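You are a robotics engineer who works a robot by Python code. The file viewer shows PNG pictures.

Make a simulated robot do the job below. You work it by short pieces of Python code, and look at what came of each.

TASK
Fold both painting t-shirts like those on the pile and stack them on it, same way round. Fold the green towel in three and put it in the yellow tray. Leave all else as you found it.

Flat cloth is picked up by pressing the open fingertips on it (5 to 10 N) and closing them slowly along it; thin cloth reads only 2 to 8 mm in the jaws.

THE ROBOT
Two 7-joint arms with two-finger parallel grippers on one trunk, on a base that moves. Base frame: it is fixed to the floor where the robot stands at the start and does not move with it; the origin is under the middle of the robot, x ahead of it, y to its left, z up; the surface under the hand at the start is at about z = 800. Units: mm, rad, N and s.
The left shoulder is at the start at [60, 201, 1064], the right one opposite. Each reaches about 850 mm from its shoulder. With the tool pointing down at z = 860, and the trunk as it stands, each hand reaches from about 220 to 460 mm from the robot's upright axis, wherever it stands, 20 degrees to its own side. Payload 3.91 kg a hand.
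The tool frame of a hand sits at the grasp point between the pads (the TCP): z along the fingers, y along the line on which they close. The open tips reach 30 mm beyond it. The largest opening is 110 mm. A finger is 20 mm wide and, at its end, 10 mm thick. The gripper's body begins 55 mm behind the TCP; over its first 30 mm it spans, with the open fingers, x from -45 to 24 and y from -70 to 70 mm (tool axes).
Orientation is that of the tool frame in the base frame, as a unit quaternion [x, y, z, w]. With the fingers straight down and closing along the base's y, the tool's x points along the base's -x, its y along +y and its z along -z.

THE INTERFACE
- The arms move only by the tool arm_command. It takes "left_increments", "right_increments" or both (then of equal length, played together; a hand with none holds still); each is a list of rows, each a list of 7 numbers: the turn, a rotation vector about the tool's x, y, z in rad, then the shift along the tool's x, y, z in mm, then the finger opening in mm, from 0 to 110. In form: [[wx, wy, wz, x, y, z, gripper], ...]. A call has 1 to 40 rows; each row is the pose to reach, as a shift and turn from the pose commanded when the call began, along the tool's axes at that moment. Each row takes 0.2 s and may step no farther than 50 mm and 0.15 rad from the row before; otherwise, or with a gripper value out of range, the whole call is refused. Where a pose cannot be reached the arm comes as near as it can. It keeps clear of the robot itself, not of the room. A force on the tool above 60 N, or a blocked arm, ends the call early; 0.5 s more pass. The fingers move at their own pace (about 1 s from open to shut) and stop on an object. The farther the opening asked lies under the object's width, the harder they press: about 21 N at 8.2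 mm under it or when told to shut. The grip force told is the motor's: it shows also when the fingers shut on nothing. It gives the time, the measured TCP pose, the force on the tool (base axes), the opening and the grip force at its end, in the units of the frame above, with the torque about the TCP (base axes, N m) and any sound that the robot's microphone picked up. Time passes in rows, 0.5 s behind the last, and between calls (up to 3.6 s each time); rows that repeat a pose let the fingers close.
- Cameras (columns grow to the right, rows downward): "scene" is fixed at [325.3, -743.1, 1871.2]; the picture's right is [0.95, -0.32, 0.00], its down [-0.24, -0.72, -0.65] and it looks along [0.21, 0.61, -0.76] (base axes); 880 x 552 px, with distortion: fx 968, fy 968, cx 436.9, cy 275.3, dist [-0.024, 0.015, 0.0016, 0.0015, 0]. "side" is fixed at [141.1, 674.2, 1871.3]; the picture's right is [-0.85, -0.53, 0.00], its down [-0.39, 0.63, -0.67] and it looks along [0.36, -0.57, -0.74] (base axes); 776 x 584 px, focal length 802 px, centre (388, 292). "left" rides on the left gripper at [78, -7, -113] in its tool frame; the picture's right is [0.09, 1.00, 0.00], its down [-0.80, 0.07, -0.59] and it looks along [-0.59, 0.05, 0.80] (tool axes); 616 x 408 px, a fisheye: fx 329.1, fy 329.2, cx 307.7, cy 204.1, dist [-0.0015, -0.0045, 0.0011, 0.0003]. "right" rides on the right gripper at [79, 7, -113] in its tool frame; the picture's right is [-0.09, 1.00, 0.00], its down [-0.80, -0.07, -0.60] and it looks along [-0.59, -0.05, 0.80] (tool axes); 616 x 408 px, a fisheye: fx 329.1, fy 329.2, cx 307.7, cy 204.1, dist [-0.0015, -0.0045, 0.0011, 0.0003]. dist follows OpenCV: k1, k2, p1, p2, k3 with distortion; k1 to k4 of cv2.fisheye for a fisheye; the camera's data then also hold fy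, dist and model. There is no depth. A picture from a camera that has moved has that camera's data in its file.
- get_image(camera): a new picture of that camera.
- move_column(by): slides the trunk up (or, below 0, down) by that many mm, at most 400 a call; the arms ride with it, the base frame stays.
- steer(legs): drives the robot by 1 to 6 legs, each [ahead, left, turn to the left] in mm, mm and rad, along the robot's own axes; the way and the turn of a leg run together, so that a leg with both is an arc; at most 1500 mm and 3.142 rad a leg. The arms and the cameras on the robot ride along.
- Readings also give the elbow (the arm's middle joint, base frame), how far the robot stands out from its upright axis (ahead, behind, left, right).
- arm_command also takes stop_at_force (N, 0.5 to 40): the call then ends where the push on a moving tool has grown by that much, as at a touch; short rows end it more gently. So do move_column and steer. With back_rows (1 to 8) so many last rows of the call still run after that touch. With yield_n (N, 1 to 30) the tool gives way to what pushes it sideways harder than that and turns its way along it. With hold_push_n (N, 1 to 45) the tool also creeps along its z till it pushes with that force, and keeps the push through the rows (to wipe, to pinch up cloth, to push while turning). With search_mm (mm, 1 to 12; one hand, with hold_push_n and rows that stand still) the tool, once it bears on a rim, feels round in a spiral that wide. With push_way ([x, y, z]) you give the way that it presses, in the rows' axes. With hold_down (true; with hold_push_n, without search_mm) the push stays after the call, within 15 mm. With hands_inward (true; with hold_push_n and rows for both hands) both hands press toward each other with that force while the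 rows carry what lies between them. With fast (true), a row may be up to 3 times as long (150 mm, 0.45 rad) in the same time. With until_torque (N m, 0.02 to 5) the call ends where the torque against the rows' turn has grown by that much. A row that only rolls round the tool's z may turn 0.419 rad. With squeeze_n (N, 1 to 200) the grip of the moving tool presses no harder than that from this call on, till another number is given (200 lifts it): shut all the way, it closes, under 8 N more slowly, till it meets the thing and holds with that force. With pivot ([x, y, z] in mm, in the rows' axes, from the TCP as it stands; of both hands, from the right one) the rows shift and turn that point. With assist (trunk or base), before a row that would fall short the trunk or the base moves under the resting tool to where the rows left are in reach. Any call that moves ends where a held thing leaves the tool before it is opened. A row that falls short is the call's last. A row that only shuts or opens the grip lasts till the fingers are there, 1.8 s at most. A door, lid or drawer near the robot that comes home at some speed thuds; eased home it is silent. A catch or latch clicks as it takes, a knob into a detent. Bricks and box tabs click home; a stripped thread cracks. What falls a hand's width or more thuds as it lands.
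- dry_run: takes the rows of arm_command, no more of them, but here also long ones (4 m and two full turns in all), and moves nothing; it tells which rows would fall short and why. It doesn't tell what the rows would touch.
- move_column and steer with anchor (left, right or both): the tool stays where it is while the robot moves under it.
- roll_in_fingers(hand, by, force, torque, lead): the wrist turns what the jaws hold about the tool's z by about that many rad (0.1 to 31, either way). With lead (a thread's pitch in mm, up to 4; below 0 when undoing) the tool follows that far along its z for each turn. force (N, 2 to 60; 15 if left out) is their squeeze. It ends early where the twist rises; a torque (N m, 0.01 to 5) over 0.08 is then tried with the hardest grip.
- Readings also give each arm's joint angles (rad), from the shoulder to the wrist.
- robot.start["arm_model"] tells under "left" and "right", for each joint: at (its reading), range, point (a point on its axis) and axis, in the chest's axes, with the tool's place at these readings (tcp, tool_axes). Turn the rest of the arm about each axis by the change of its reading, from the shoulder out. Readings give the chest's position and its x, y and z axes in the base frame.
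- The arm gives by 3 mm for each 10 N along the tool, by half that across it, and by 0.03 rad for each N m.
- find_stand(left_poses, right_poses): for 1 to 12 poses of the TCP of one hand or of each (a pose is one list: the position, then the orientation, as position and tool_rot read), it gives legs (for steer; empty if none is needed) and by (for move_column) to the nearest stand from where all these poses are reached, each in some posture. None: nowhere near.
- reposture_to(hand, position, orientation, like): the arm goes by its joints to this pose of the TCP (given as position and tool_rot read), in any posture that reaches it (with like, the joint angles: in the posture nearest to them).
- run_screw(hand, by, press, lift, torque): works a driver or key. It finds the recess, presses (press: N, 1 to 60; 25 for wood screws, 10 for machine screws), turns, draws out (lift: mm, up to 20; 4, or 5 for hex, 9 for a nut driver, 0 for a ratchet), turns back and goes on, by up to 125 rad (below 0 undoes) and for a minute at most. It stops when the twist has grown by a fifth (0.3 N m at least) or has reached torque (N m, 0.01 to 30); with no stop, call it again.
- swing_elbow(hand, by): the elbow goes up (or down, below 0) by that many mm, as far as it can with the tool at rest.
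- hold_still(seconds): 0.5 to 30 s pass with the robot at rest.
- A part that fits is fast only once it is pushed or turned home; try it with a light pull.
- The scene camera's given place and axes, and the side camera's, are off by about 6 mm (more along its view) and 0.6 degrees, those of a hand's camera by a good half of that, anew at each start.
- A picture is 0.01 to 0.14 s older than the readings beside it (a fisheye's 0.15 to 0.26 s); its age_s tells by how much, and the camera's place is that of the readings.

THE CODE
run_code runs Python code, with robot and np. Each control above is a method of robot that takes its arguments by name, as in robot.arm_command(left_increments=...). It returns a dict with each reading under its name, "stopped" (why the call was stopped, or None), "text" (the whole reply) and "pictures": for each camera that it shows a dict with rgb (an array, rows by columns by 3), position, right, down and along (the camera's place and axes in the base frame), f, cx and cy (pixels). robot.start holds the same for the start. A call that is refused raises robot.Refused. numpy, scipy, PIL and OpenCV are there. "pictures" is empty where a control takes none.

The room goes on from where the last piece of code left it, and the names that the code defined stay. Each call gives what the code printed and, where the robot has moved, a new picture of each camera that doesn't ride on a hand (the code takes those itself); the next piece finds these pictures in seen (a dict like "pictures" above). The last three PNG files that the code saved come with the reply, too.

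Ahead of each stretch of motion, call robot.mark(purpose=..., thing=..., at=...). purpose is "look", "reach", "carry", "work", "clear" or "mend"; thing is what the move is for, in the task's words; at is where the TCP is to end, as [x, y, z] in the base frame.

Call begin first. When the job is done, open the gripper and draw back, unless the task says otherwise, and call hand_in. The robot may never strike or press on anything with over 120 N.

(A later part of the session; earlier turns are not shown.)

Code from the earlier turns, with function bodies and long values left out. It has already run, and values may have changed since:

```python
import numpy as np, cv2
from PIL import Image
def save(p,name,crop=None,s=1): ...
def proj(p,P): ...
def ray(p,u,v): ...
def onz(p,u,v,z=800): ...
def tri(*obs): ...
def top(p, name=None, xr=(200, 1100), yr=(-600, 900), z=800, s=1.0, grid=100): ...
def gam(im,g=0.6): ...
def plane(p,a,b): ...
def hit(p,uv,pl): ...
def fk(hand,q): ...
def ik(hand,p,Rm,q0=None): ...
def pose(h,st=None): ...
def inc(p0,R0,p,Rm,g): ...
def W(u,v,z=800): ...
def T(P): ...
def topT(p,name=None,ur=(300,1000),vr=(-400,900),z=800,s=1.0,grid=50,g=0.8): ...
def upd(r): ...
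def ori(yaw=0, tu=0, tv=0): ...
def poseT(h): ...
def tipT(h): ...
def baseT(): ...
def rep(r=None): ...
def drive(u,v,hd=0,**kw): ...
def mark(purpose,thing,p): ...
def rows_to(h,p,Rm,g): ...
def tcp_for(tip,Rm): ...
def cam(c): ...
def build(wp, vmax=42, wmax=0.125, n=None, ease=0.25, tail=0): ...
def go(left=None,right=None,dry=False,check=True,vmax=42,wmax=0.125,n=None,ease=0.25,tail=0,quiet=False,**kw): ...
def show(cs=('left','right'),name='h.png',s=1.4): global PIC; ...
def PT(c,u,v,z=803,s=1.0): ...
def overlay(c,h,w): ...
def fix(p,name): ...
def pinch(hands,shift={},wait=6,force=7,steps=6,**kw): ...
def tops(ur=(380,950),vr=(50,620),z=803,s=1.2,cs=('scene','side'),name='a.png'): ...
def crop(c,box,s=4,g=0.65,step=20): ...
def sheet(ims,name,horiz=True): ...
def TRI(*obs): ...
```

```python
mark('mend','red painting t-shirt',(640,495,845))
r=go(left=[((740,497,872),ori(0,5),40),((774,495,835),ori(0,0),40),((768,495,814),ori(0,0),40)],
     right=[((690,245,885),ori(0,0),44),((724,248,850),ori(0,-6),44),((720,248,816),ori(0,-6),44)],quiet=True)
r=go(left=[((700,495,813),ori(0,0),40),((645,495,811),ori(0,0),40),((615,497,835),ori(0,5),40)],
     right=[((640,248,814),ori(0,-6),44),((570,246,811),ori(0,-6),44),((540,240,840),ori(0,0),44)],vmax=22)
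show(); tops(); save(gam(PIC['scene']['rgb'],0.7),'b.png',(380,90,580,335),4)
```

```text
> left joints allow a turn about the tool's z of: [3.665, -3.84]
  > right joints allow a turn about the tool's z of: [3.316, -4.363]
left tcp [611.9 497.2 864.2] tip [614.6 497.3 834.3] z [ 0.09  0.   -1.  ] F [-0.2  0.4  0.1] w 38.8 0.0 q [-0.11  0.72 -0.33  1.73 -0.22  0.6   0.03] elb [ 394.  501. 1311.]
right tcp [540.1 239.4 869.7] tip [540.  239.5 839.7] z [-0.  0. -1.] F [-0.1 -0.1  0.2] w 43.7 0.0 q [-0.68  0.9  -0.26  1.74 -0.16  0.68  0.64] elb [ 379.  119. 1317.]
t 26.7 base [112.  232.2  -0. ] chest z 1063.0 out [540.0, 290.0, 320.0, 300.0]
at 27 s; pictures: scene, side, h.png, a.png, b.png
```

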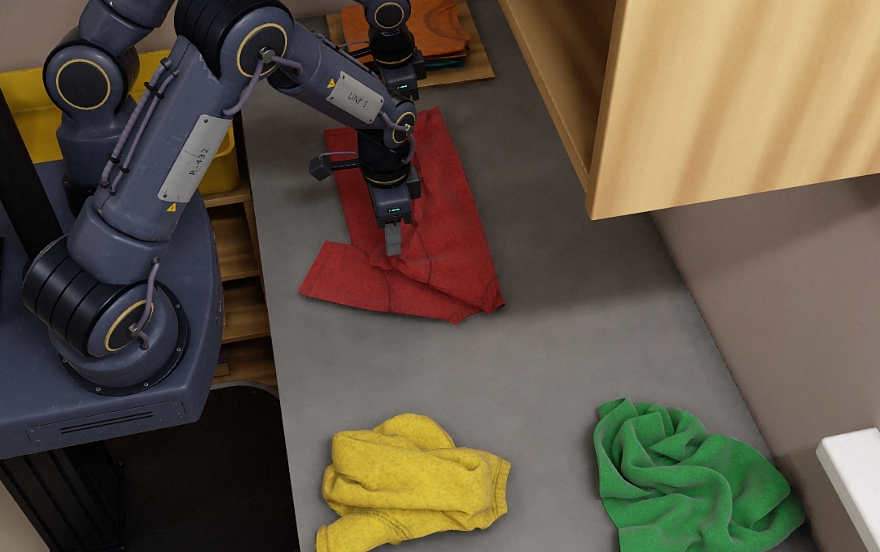

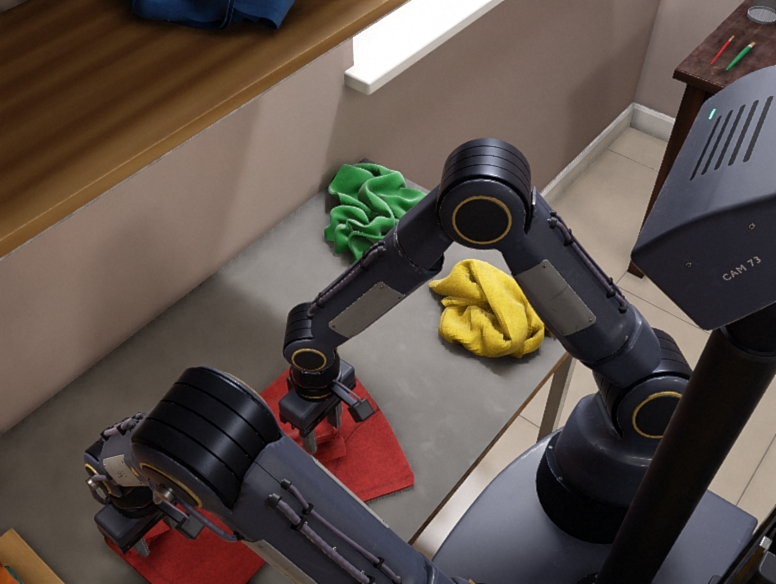

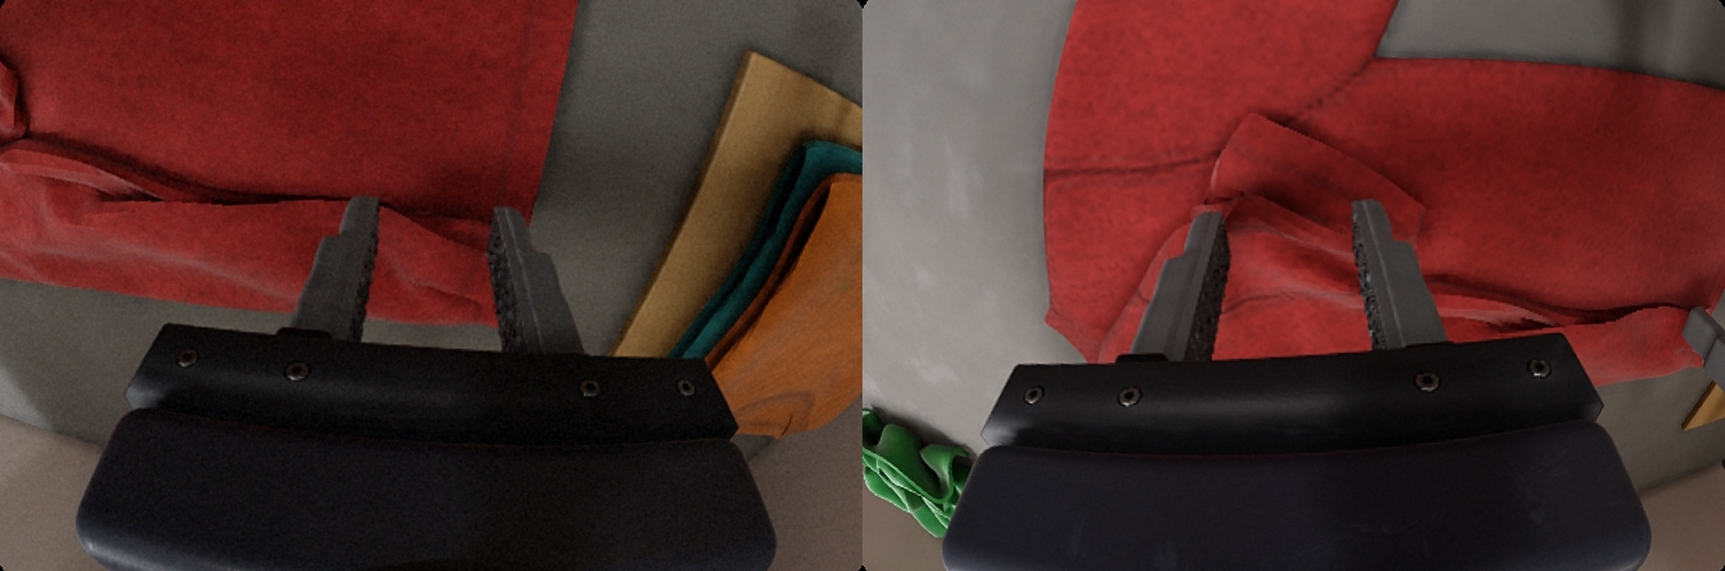

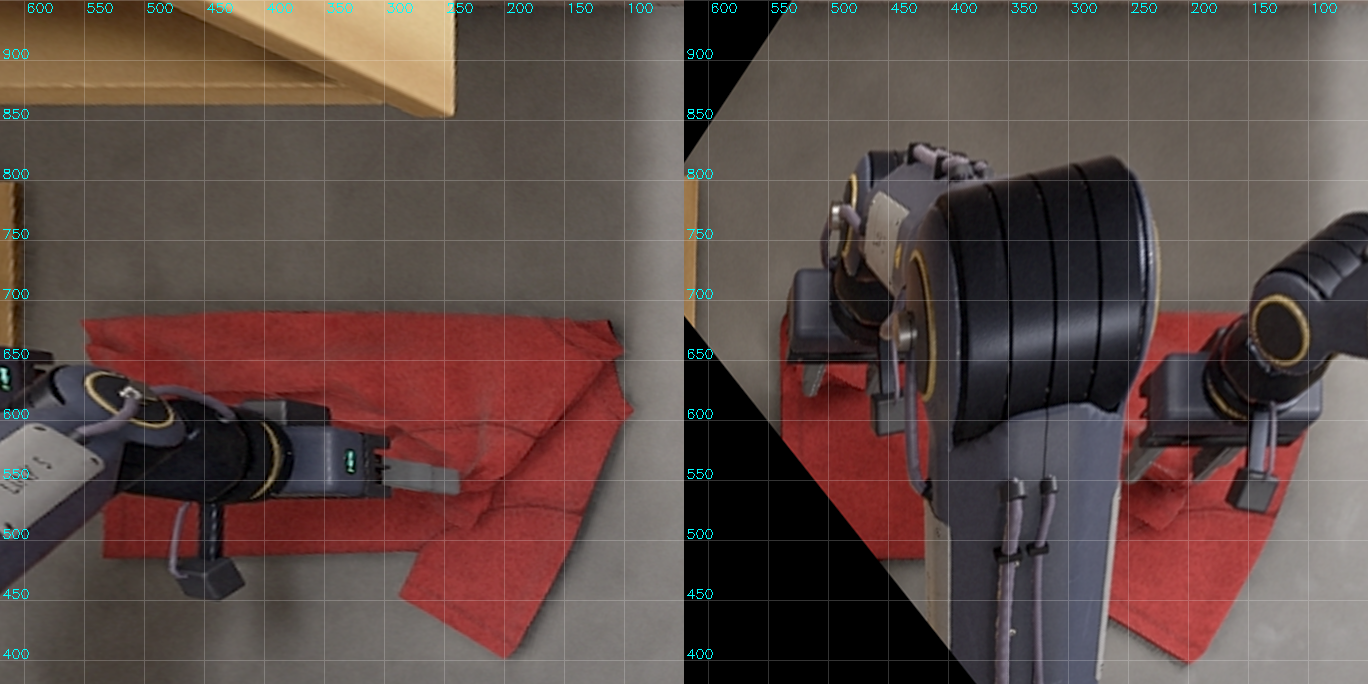

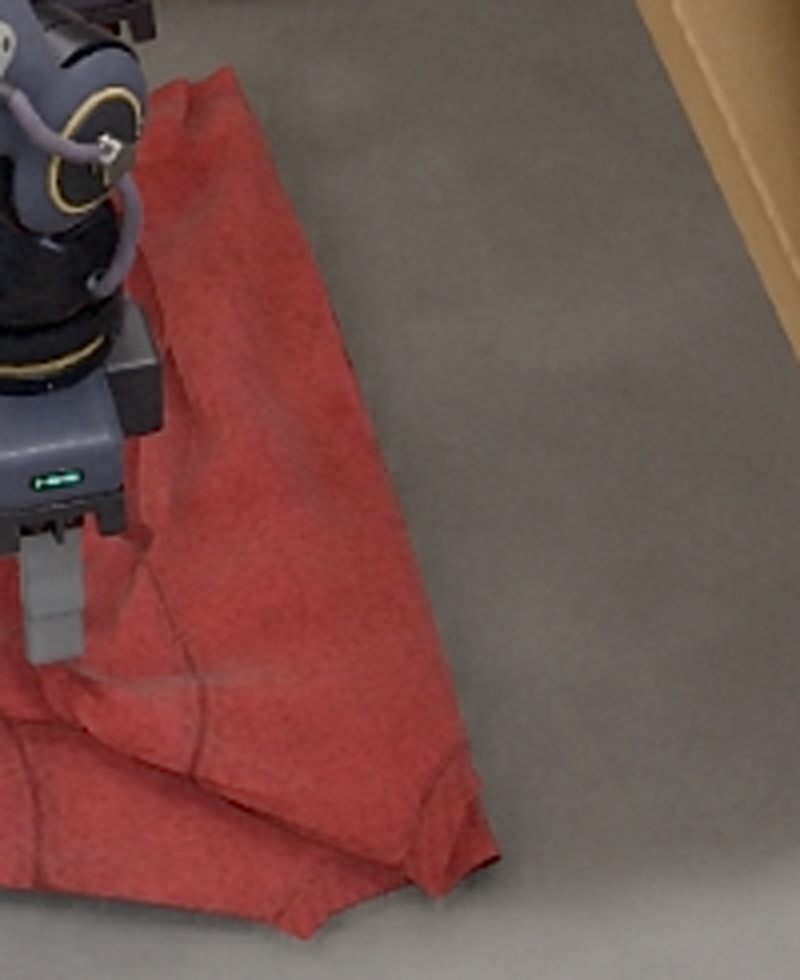

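```python
sheet([crop('left',(0,60,440,260),3.3),crop('right',(160,60,600,280),3.3)],'a.png',False)
sheet([topT(PIC['left'],None,(480,750),(300,600),808,2.4),topT(PIC['right'],None,(480,750),(100,400),808,2.4)],'b.png')
sheet([crop('side',(90,490,200,584),6),crop('scene',(390,90,470,180),6)],'c.png')
```

```text
at 27 s; pictures: a.png, b.png, c.png
```

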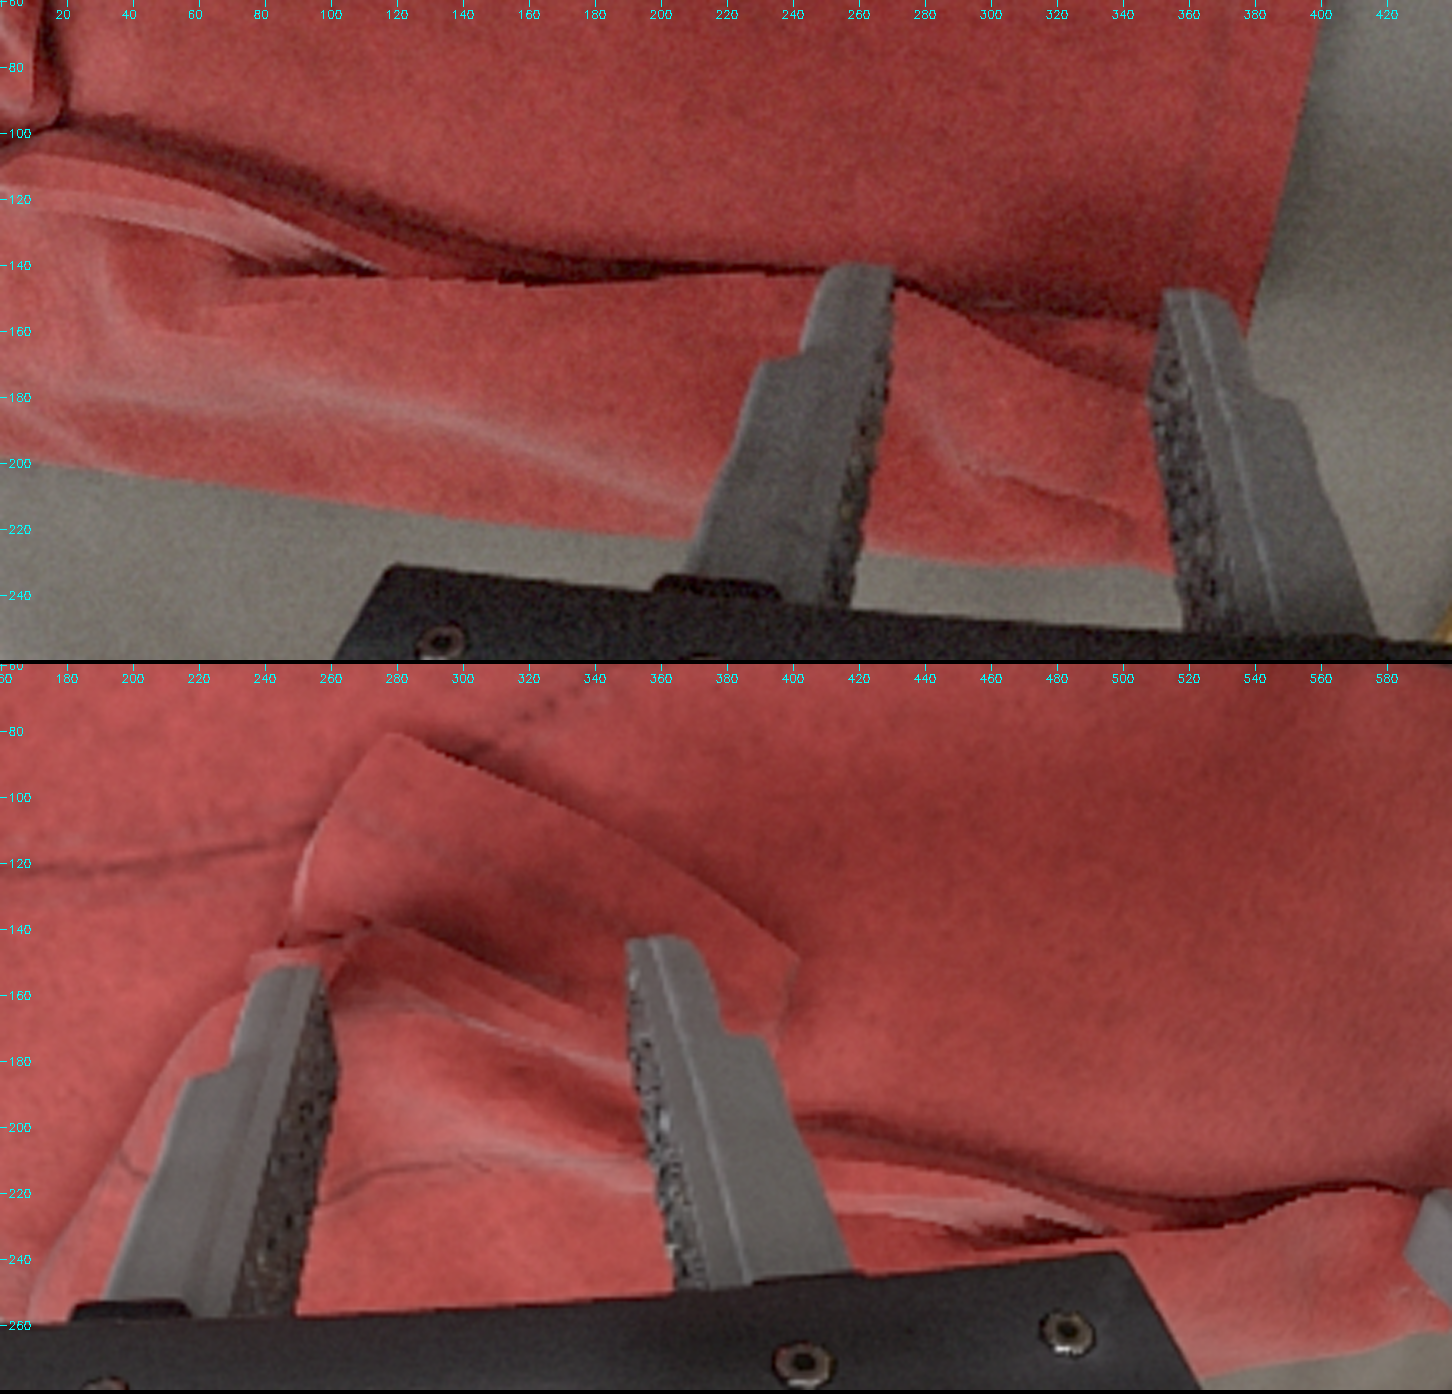

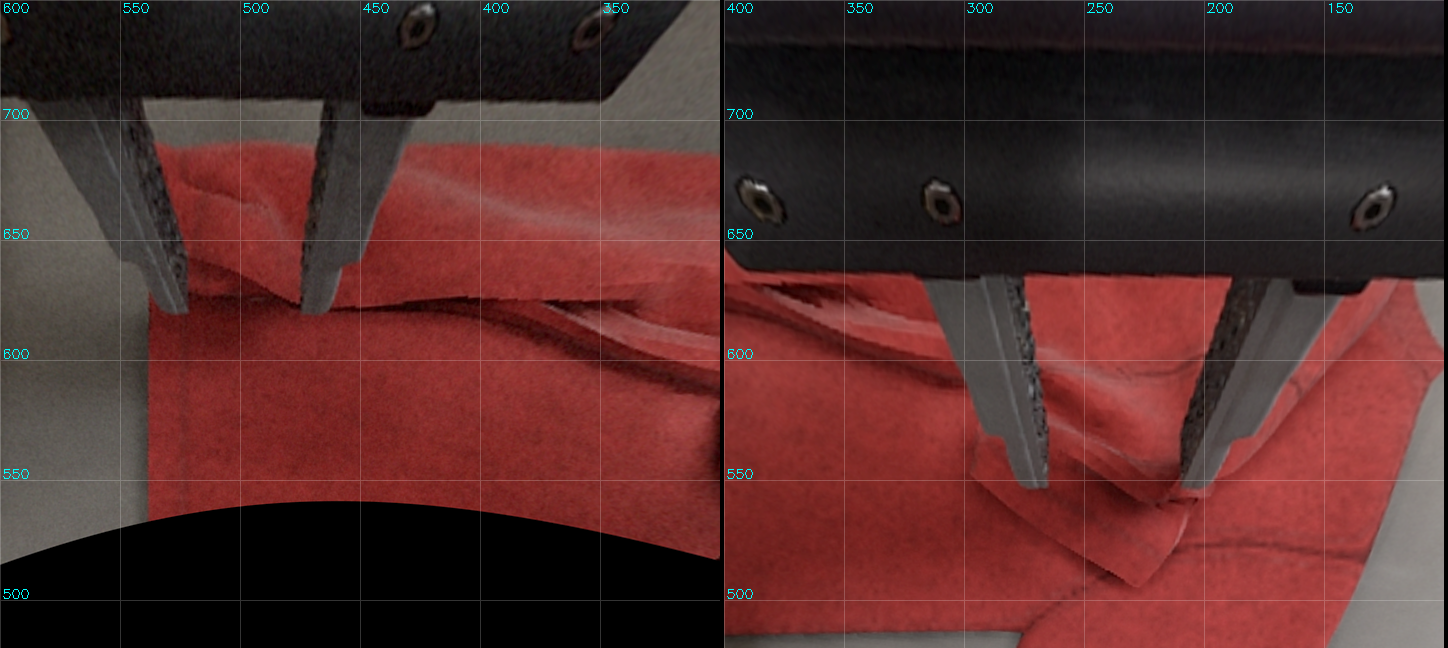

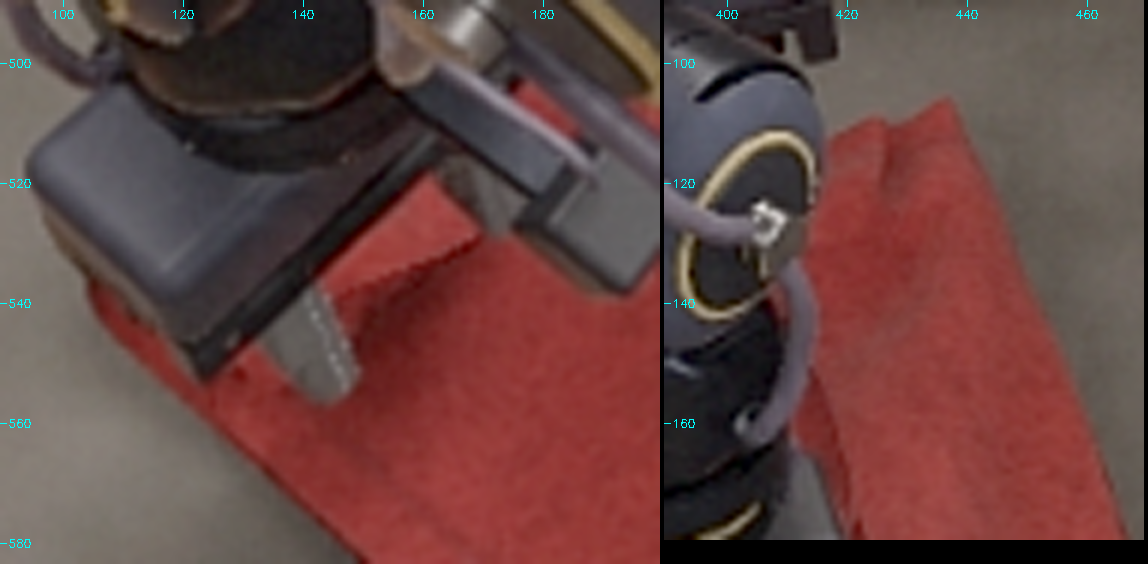

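```python
sheet([crop('side',(290,410,370,480),7),crop('scene',(350,230,440,300),7)],'c.png')
def epi(c1,uv,c2,zs=(800,810,820,830,840)):
    for z in zs:
        P=onz(PIC[c1],*uv,z); print(z,np.round(T(P)),np.round(proj(PIC[c2],P),1))
print('tip');epi('right',(279,80),'side'); epi('right',(279,80),'scene')
print('lower');epi('right',(402,149),'side')
print('seam v~500');epi('left',(310,167),'side')
print('seam v~475');epi('left',(272,144),'side');epi('left',(272,144),'right')
```

```text
tip
800 [507. 228. 800.] [344.  457.7]
810 [505. 229. 810.] [344.6 455.6]
820 [502. 230. 820.] [345.2 453.5]
830 [500. 231. 830.] [345.8 451.3]
840 [497. 232. 840.] [346.4 449.1]
800 [507. 228. 800.] [367.5 265.5]
810 [505. 229. 810.] [365.3 260.8]
820 [502. 230. 820.] [363.1 256.1]
830 [500. 231. 830.] [360.8 251.3]
840 [497. 232. 840.] [358.6 246.4]
lower
800 [557. 300. 800.] [287.4 472.8]
810 [552. 297. 810.] [290.7 469.9]
820 [547. 294. 820.] [294.1 467. ]
830 [541. 291. 830.] [297.5 464.1]
840 [536. 288. 840.] [300.9 461.1]
seam v~500
800 [642. 499. 800.] [146.7 538. ]
810 [635. 499. 810.] [148.7 537.5]
820 [628. 498. 820.] [150.7 537. ]
830 [620. 498. 830.] [152.8 536.5]
840 [613. 497. 840.] [154.9 536. ]
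seam v~475
800 [627. 475. 800.] [166.8 531.7]
810 [621. 476. 810.] [167.8 531.5]
820 [614. 477. 820.] [168.8 531.3]
830 [608. 478. 830.] [169.8 531.1]
840 [602. 479. 840.] [170.8 531. ]
800 [627. 475. 800.] [568.3 212.7]
810 [621. 476. 810.] [576.9 214. ]
820 [614. 477. 820.] [585.9 215.3]
830 [608. 478. 830.] [595.4 216.8]
840 [602. 479. 840.] [605.2 218.3]
at 27 s; pictures: c.png
```

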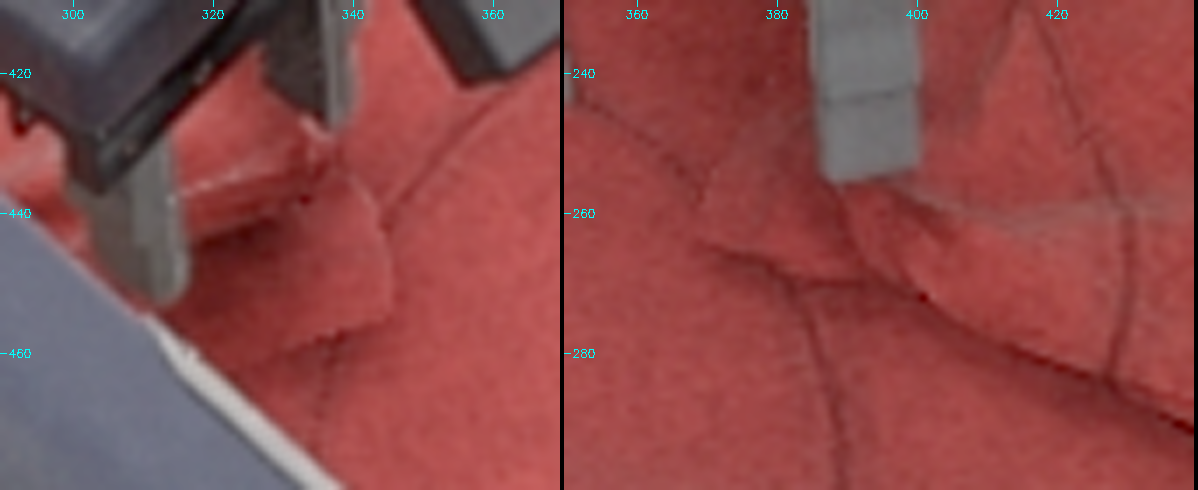

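```python
mark('mend','red painting t-shirt',(640,560,880))
r=go(left=[((622,520,865),ori(-45,0,-10),36),((635,548,858),ori(-90,0,-30),30)],
     right=[((525,235,862),ori(45,0),36),((505,215,850),ori(90,10,0),30)])
show(); sheet([crop('left',(150,0,470,220),4)],'a.png'); sheet([crop('right',(150,0,470,220),4)],'b.png')
```

```text
> left joints allow a turn about the tool's z of: [1.571, -5.585]
  > right joints allow a turn about the tool's z of: [5.061, -2.967]
left tcp [634.4 563.1 883.4] tip [634.4 548.  857.5] z [ 0.   -0.5  -0.86] F [-0.2  0.1  0.1] w 29.8 0.0 q [ 0.66  0.82  0.39  1.33 -0.13  1.1  -1.9 ] elb [ 368.  659. 1228.]
right tcp [499.4 215.1 879.5] tip [504.7 215.1 850. ] z [ 0.18  0.   -0.98] F [0.3 0.4 0.4] w 29.8 0.0 q [-0.6   0.74 -0.06  2.04 -0.77  0.51 -0.34] elb [ 363.   70. 1341.]
t 30.6 base [112.1 232.2  -0. ] chest z 1063.1 out [580.0, 290.0, 500.0, 300.0]
at 31 s; pictures: scene, side, h.png, a.png, b.png
```

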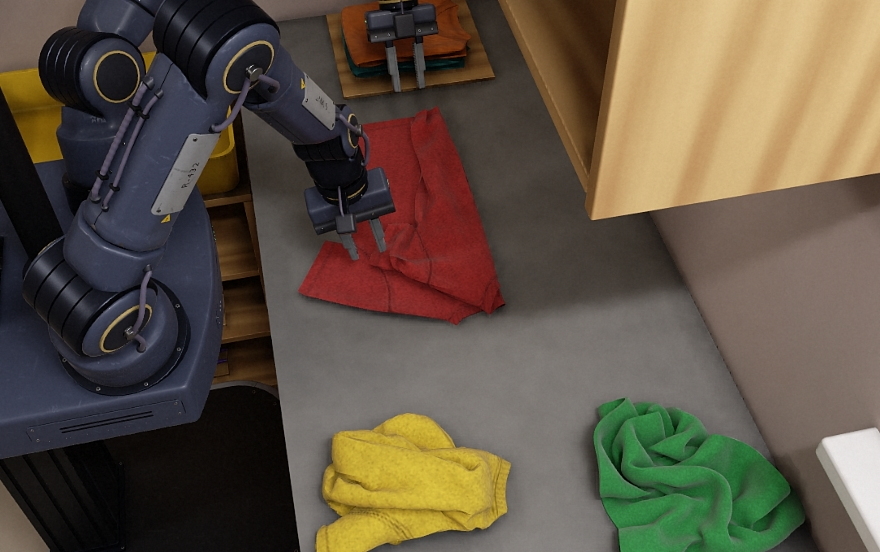

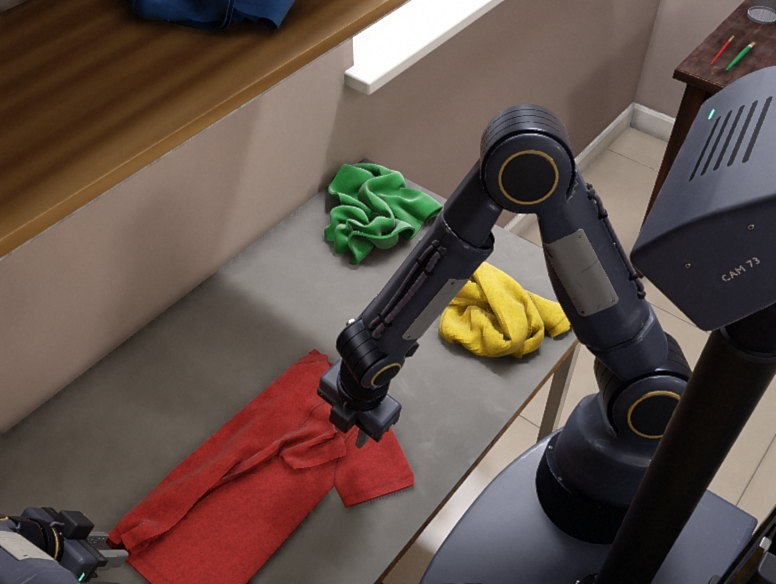

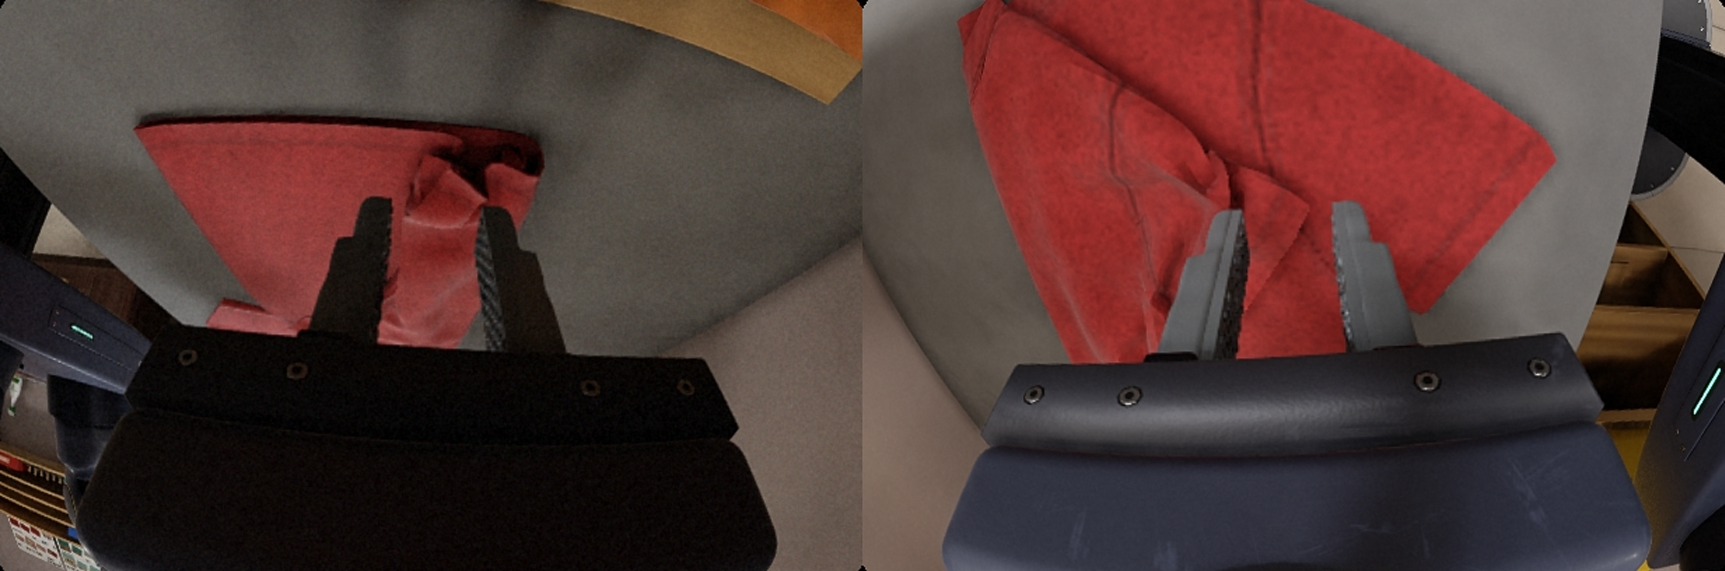

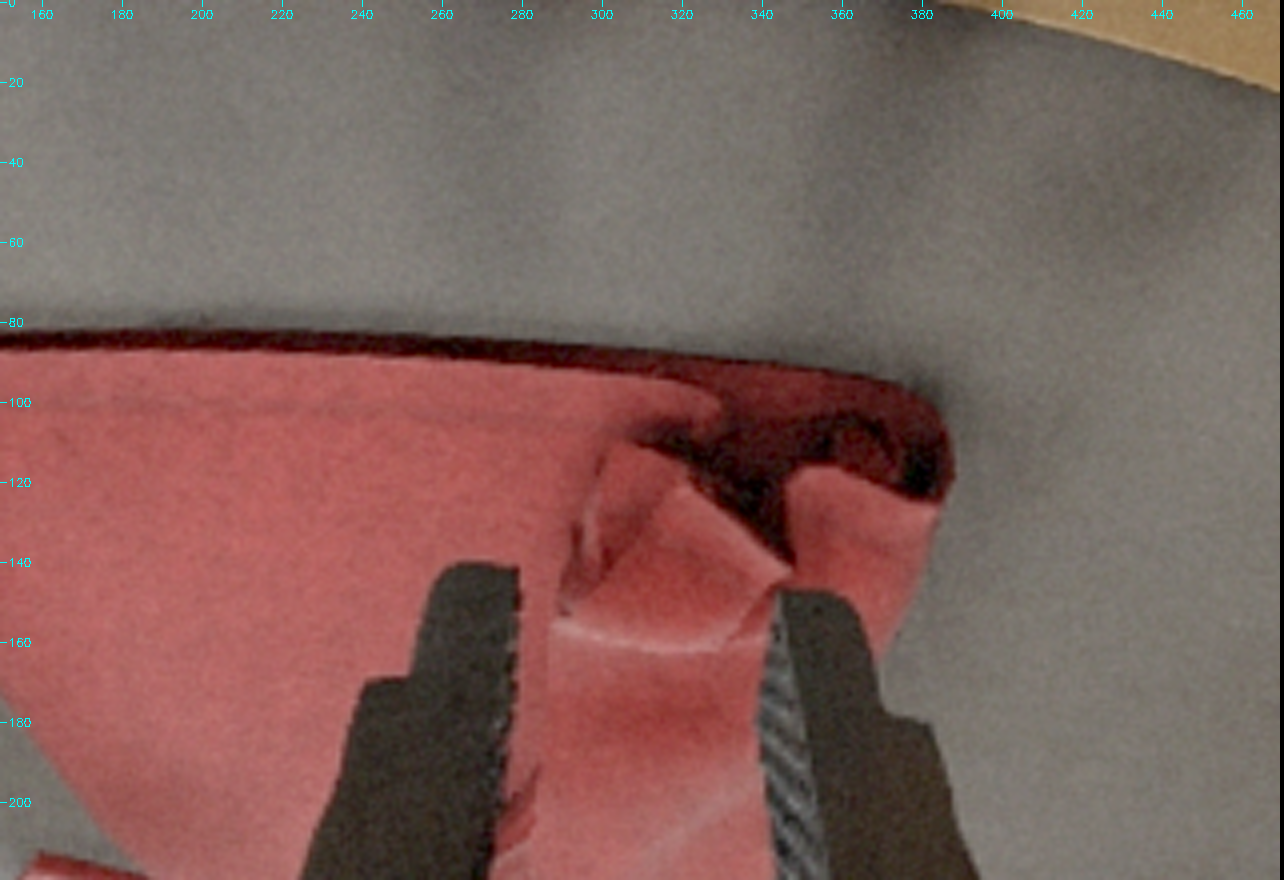

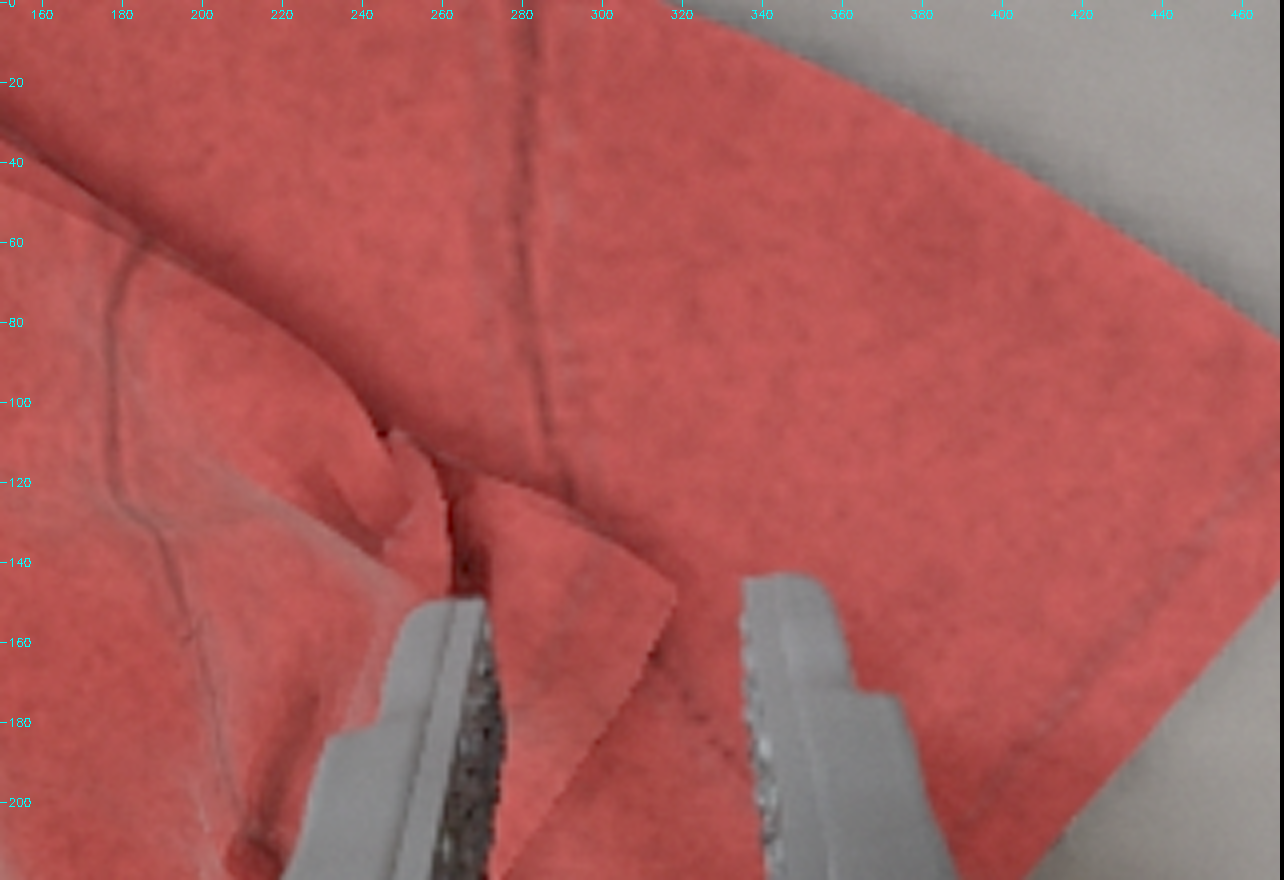

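```python
sheet([crop('side',(100,400,360,584),5.5,g=0.8)],'a.png'); sheet([crop('scene',(370,95,490,290),6,g=0.7)],'b.png')
im=PIC['left']['rgb'][70:230,260:410].astype(np.float32)
im=np.clip((im/255)**0.45*255,0,255).astype(np.uint8)[::-1,::-1]
save(np.ascontiguousarray(im),'c.png',s=7)
```

```text
at 31 s; pictures: a.png, b.png, c.png
```

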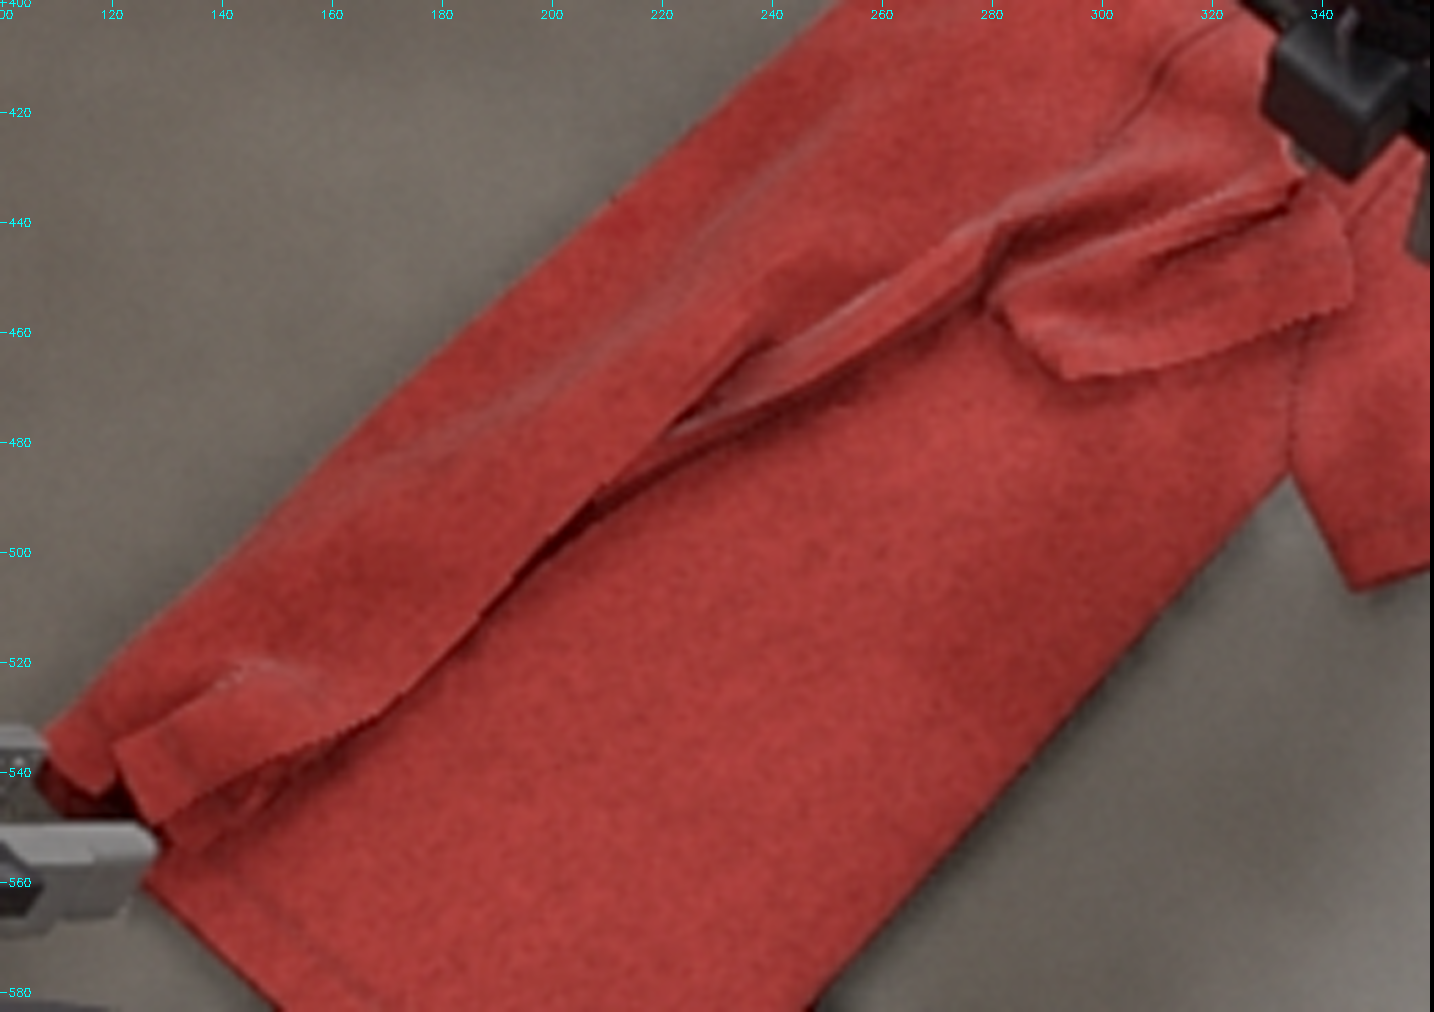

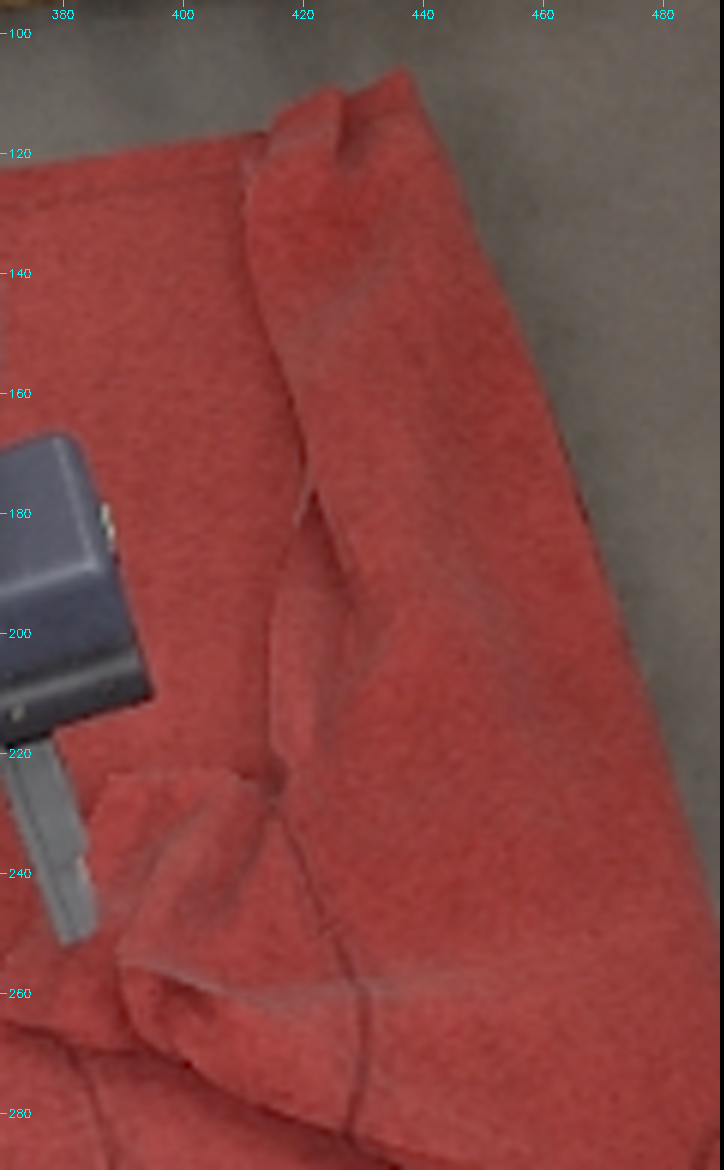

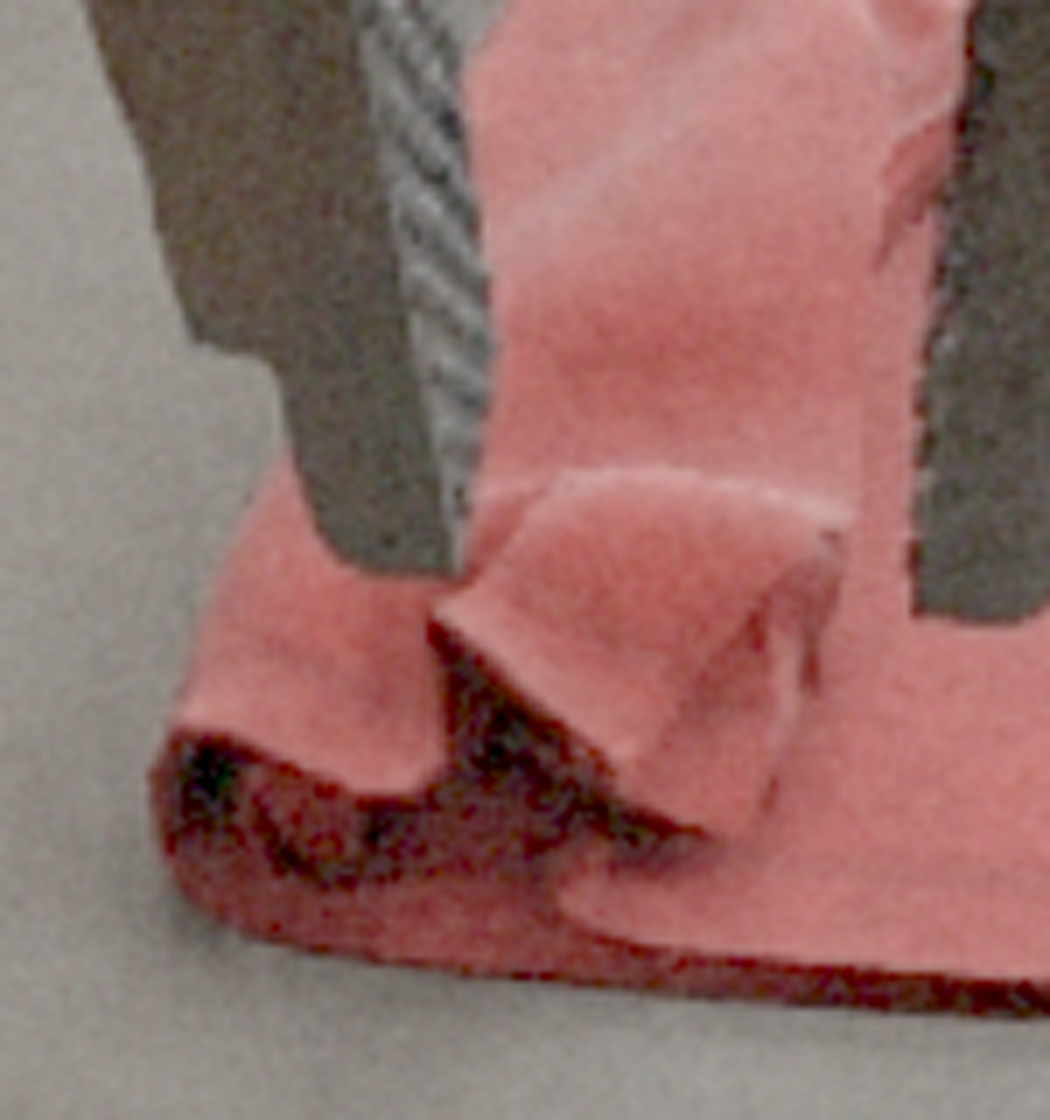

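```python
mark('mend','red painting t-shirt',(628,508,842))
r=go(left=[((632,520,840),ori(-90,10,-10),28),((635,508,812),ori(-90,15,0),28)],
     right=[((511,226,832),ori(90,7),32),((515,232,815),ori(90,6),32)],quiet=True)
r=go(left=[(None,None,0)],n=4,ease=0,tail=1,quiet=True,check=False)
r=pinch(('right',),{'right':(6,0,0)},wait=5,force=4)
show(); sheet([crop('left',(180,60,440,240),2.7),crop('right',(180,60,440,240),2.7)],'a.png')
```

```text
> right joints allow a turn about the tool's z of: [4.887, -2.967]
left tcp [628.1 508.3 841.6] tip [635.7 508.2 812.6] z [ 0.25 -0.   -0.97] F [-0.   0.1  0.5] w 3.7 21.3 q [ 0.11  0.72 -0.1   1.79 -0.62  0.38 -1.24] elb [ 394.  546. 1294.]
right tcp [519.1 232.1 836.5] tip [522.  231.9 806.6] z [ 0.1  -0.01 -1.  ] F [-1.4  0.5  2.9] w 2.2 21.1 q [-0.52  0.92 -0.01  1.89 -0.73  0.54 -0.41] elb [ 406.   87. 1302.]
t 37.7 base [112.1 232.2  -0. ] chest z 1063.1 out [560.0, 290.0, 380.0, 300.0]
at 38 s; pictures: scene, side, h.png, a.png
```

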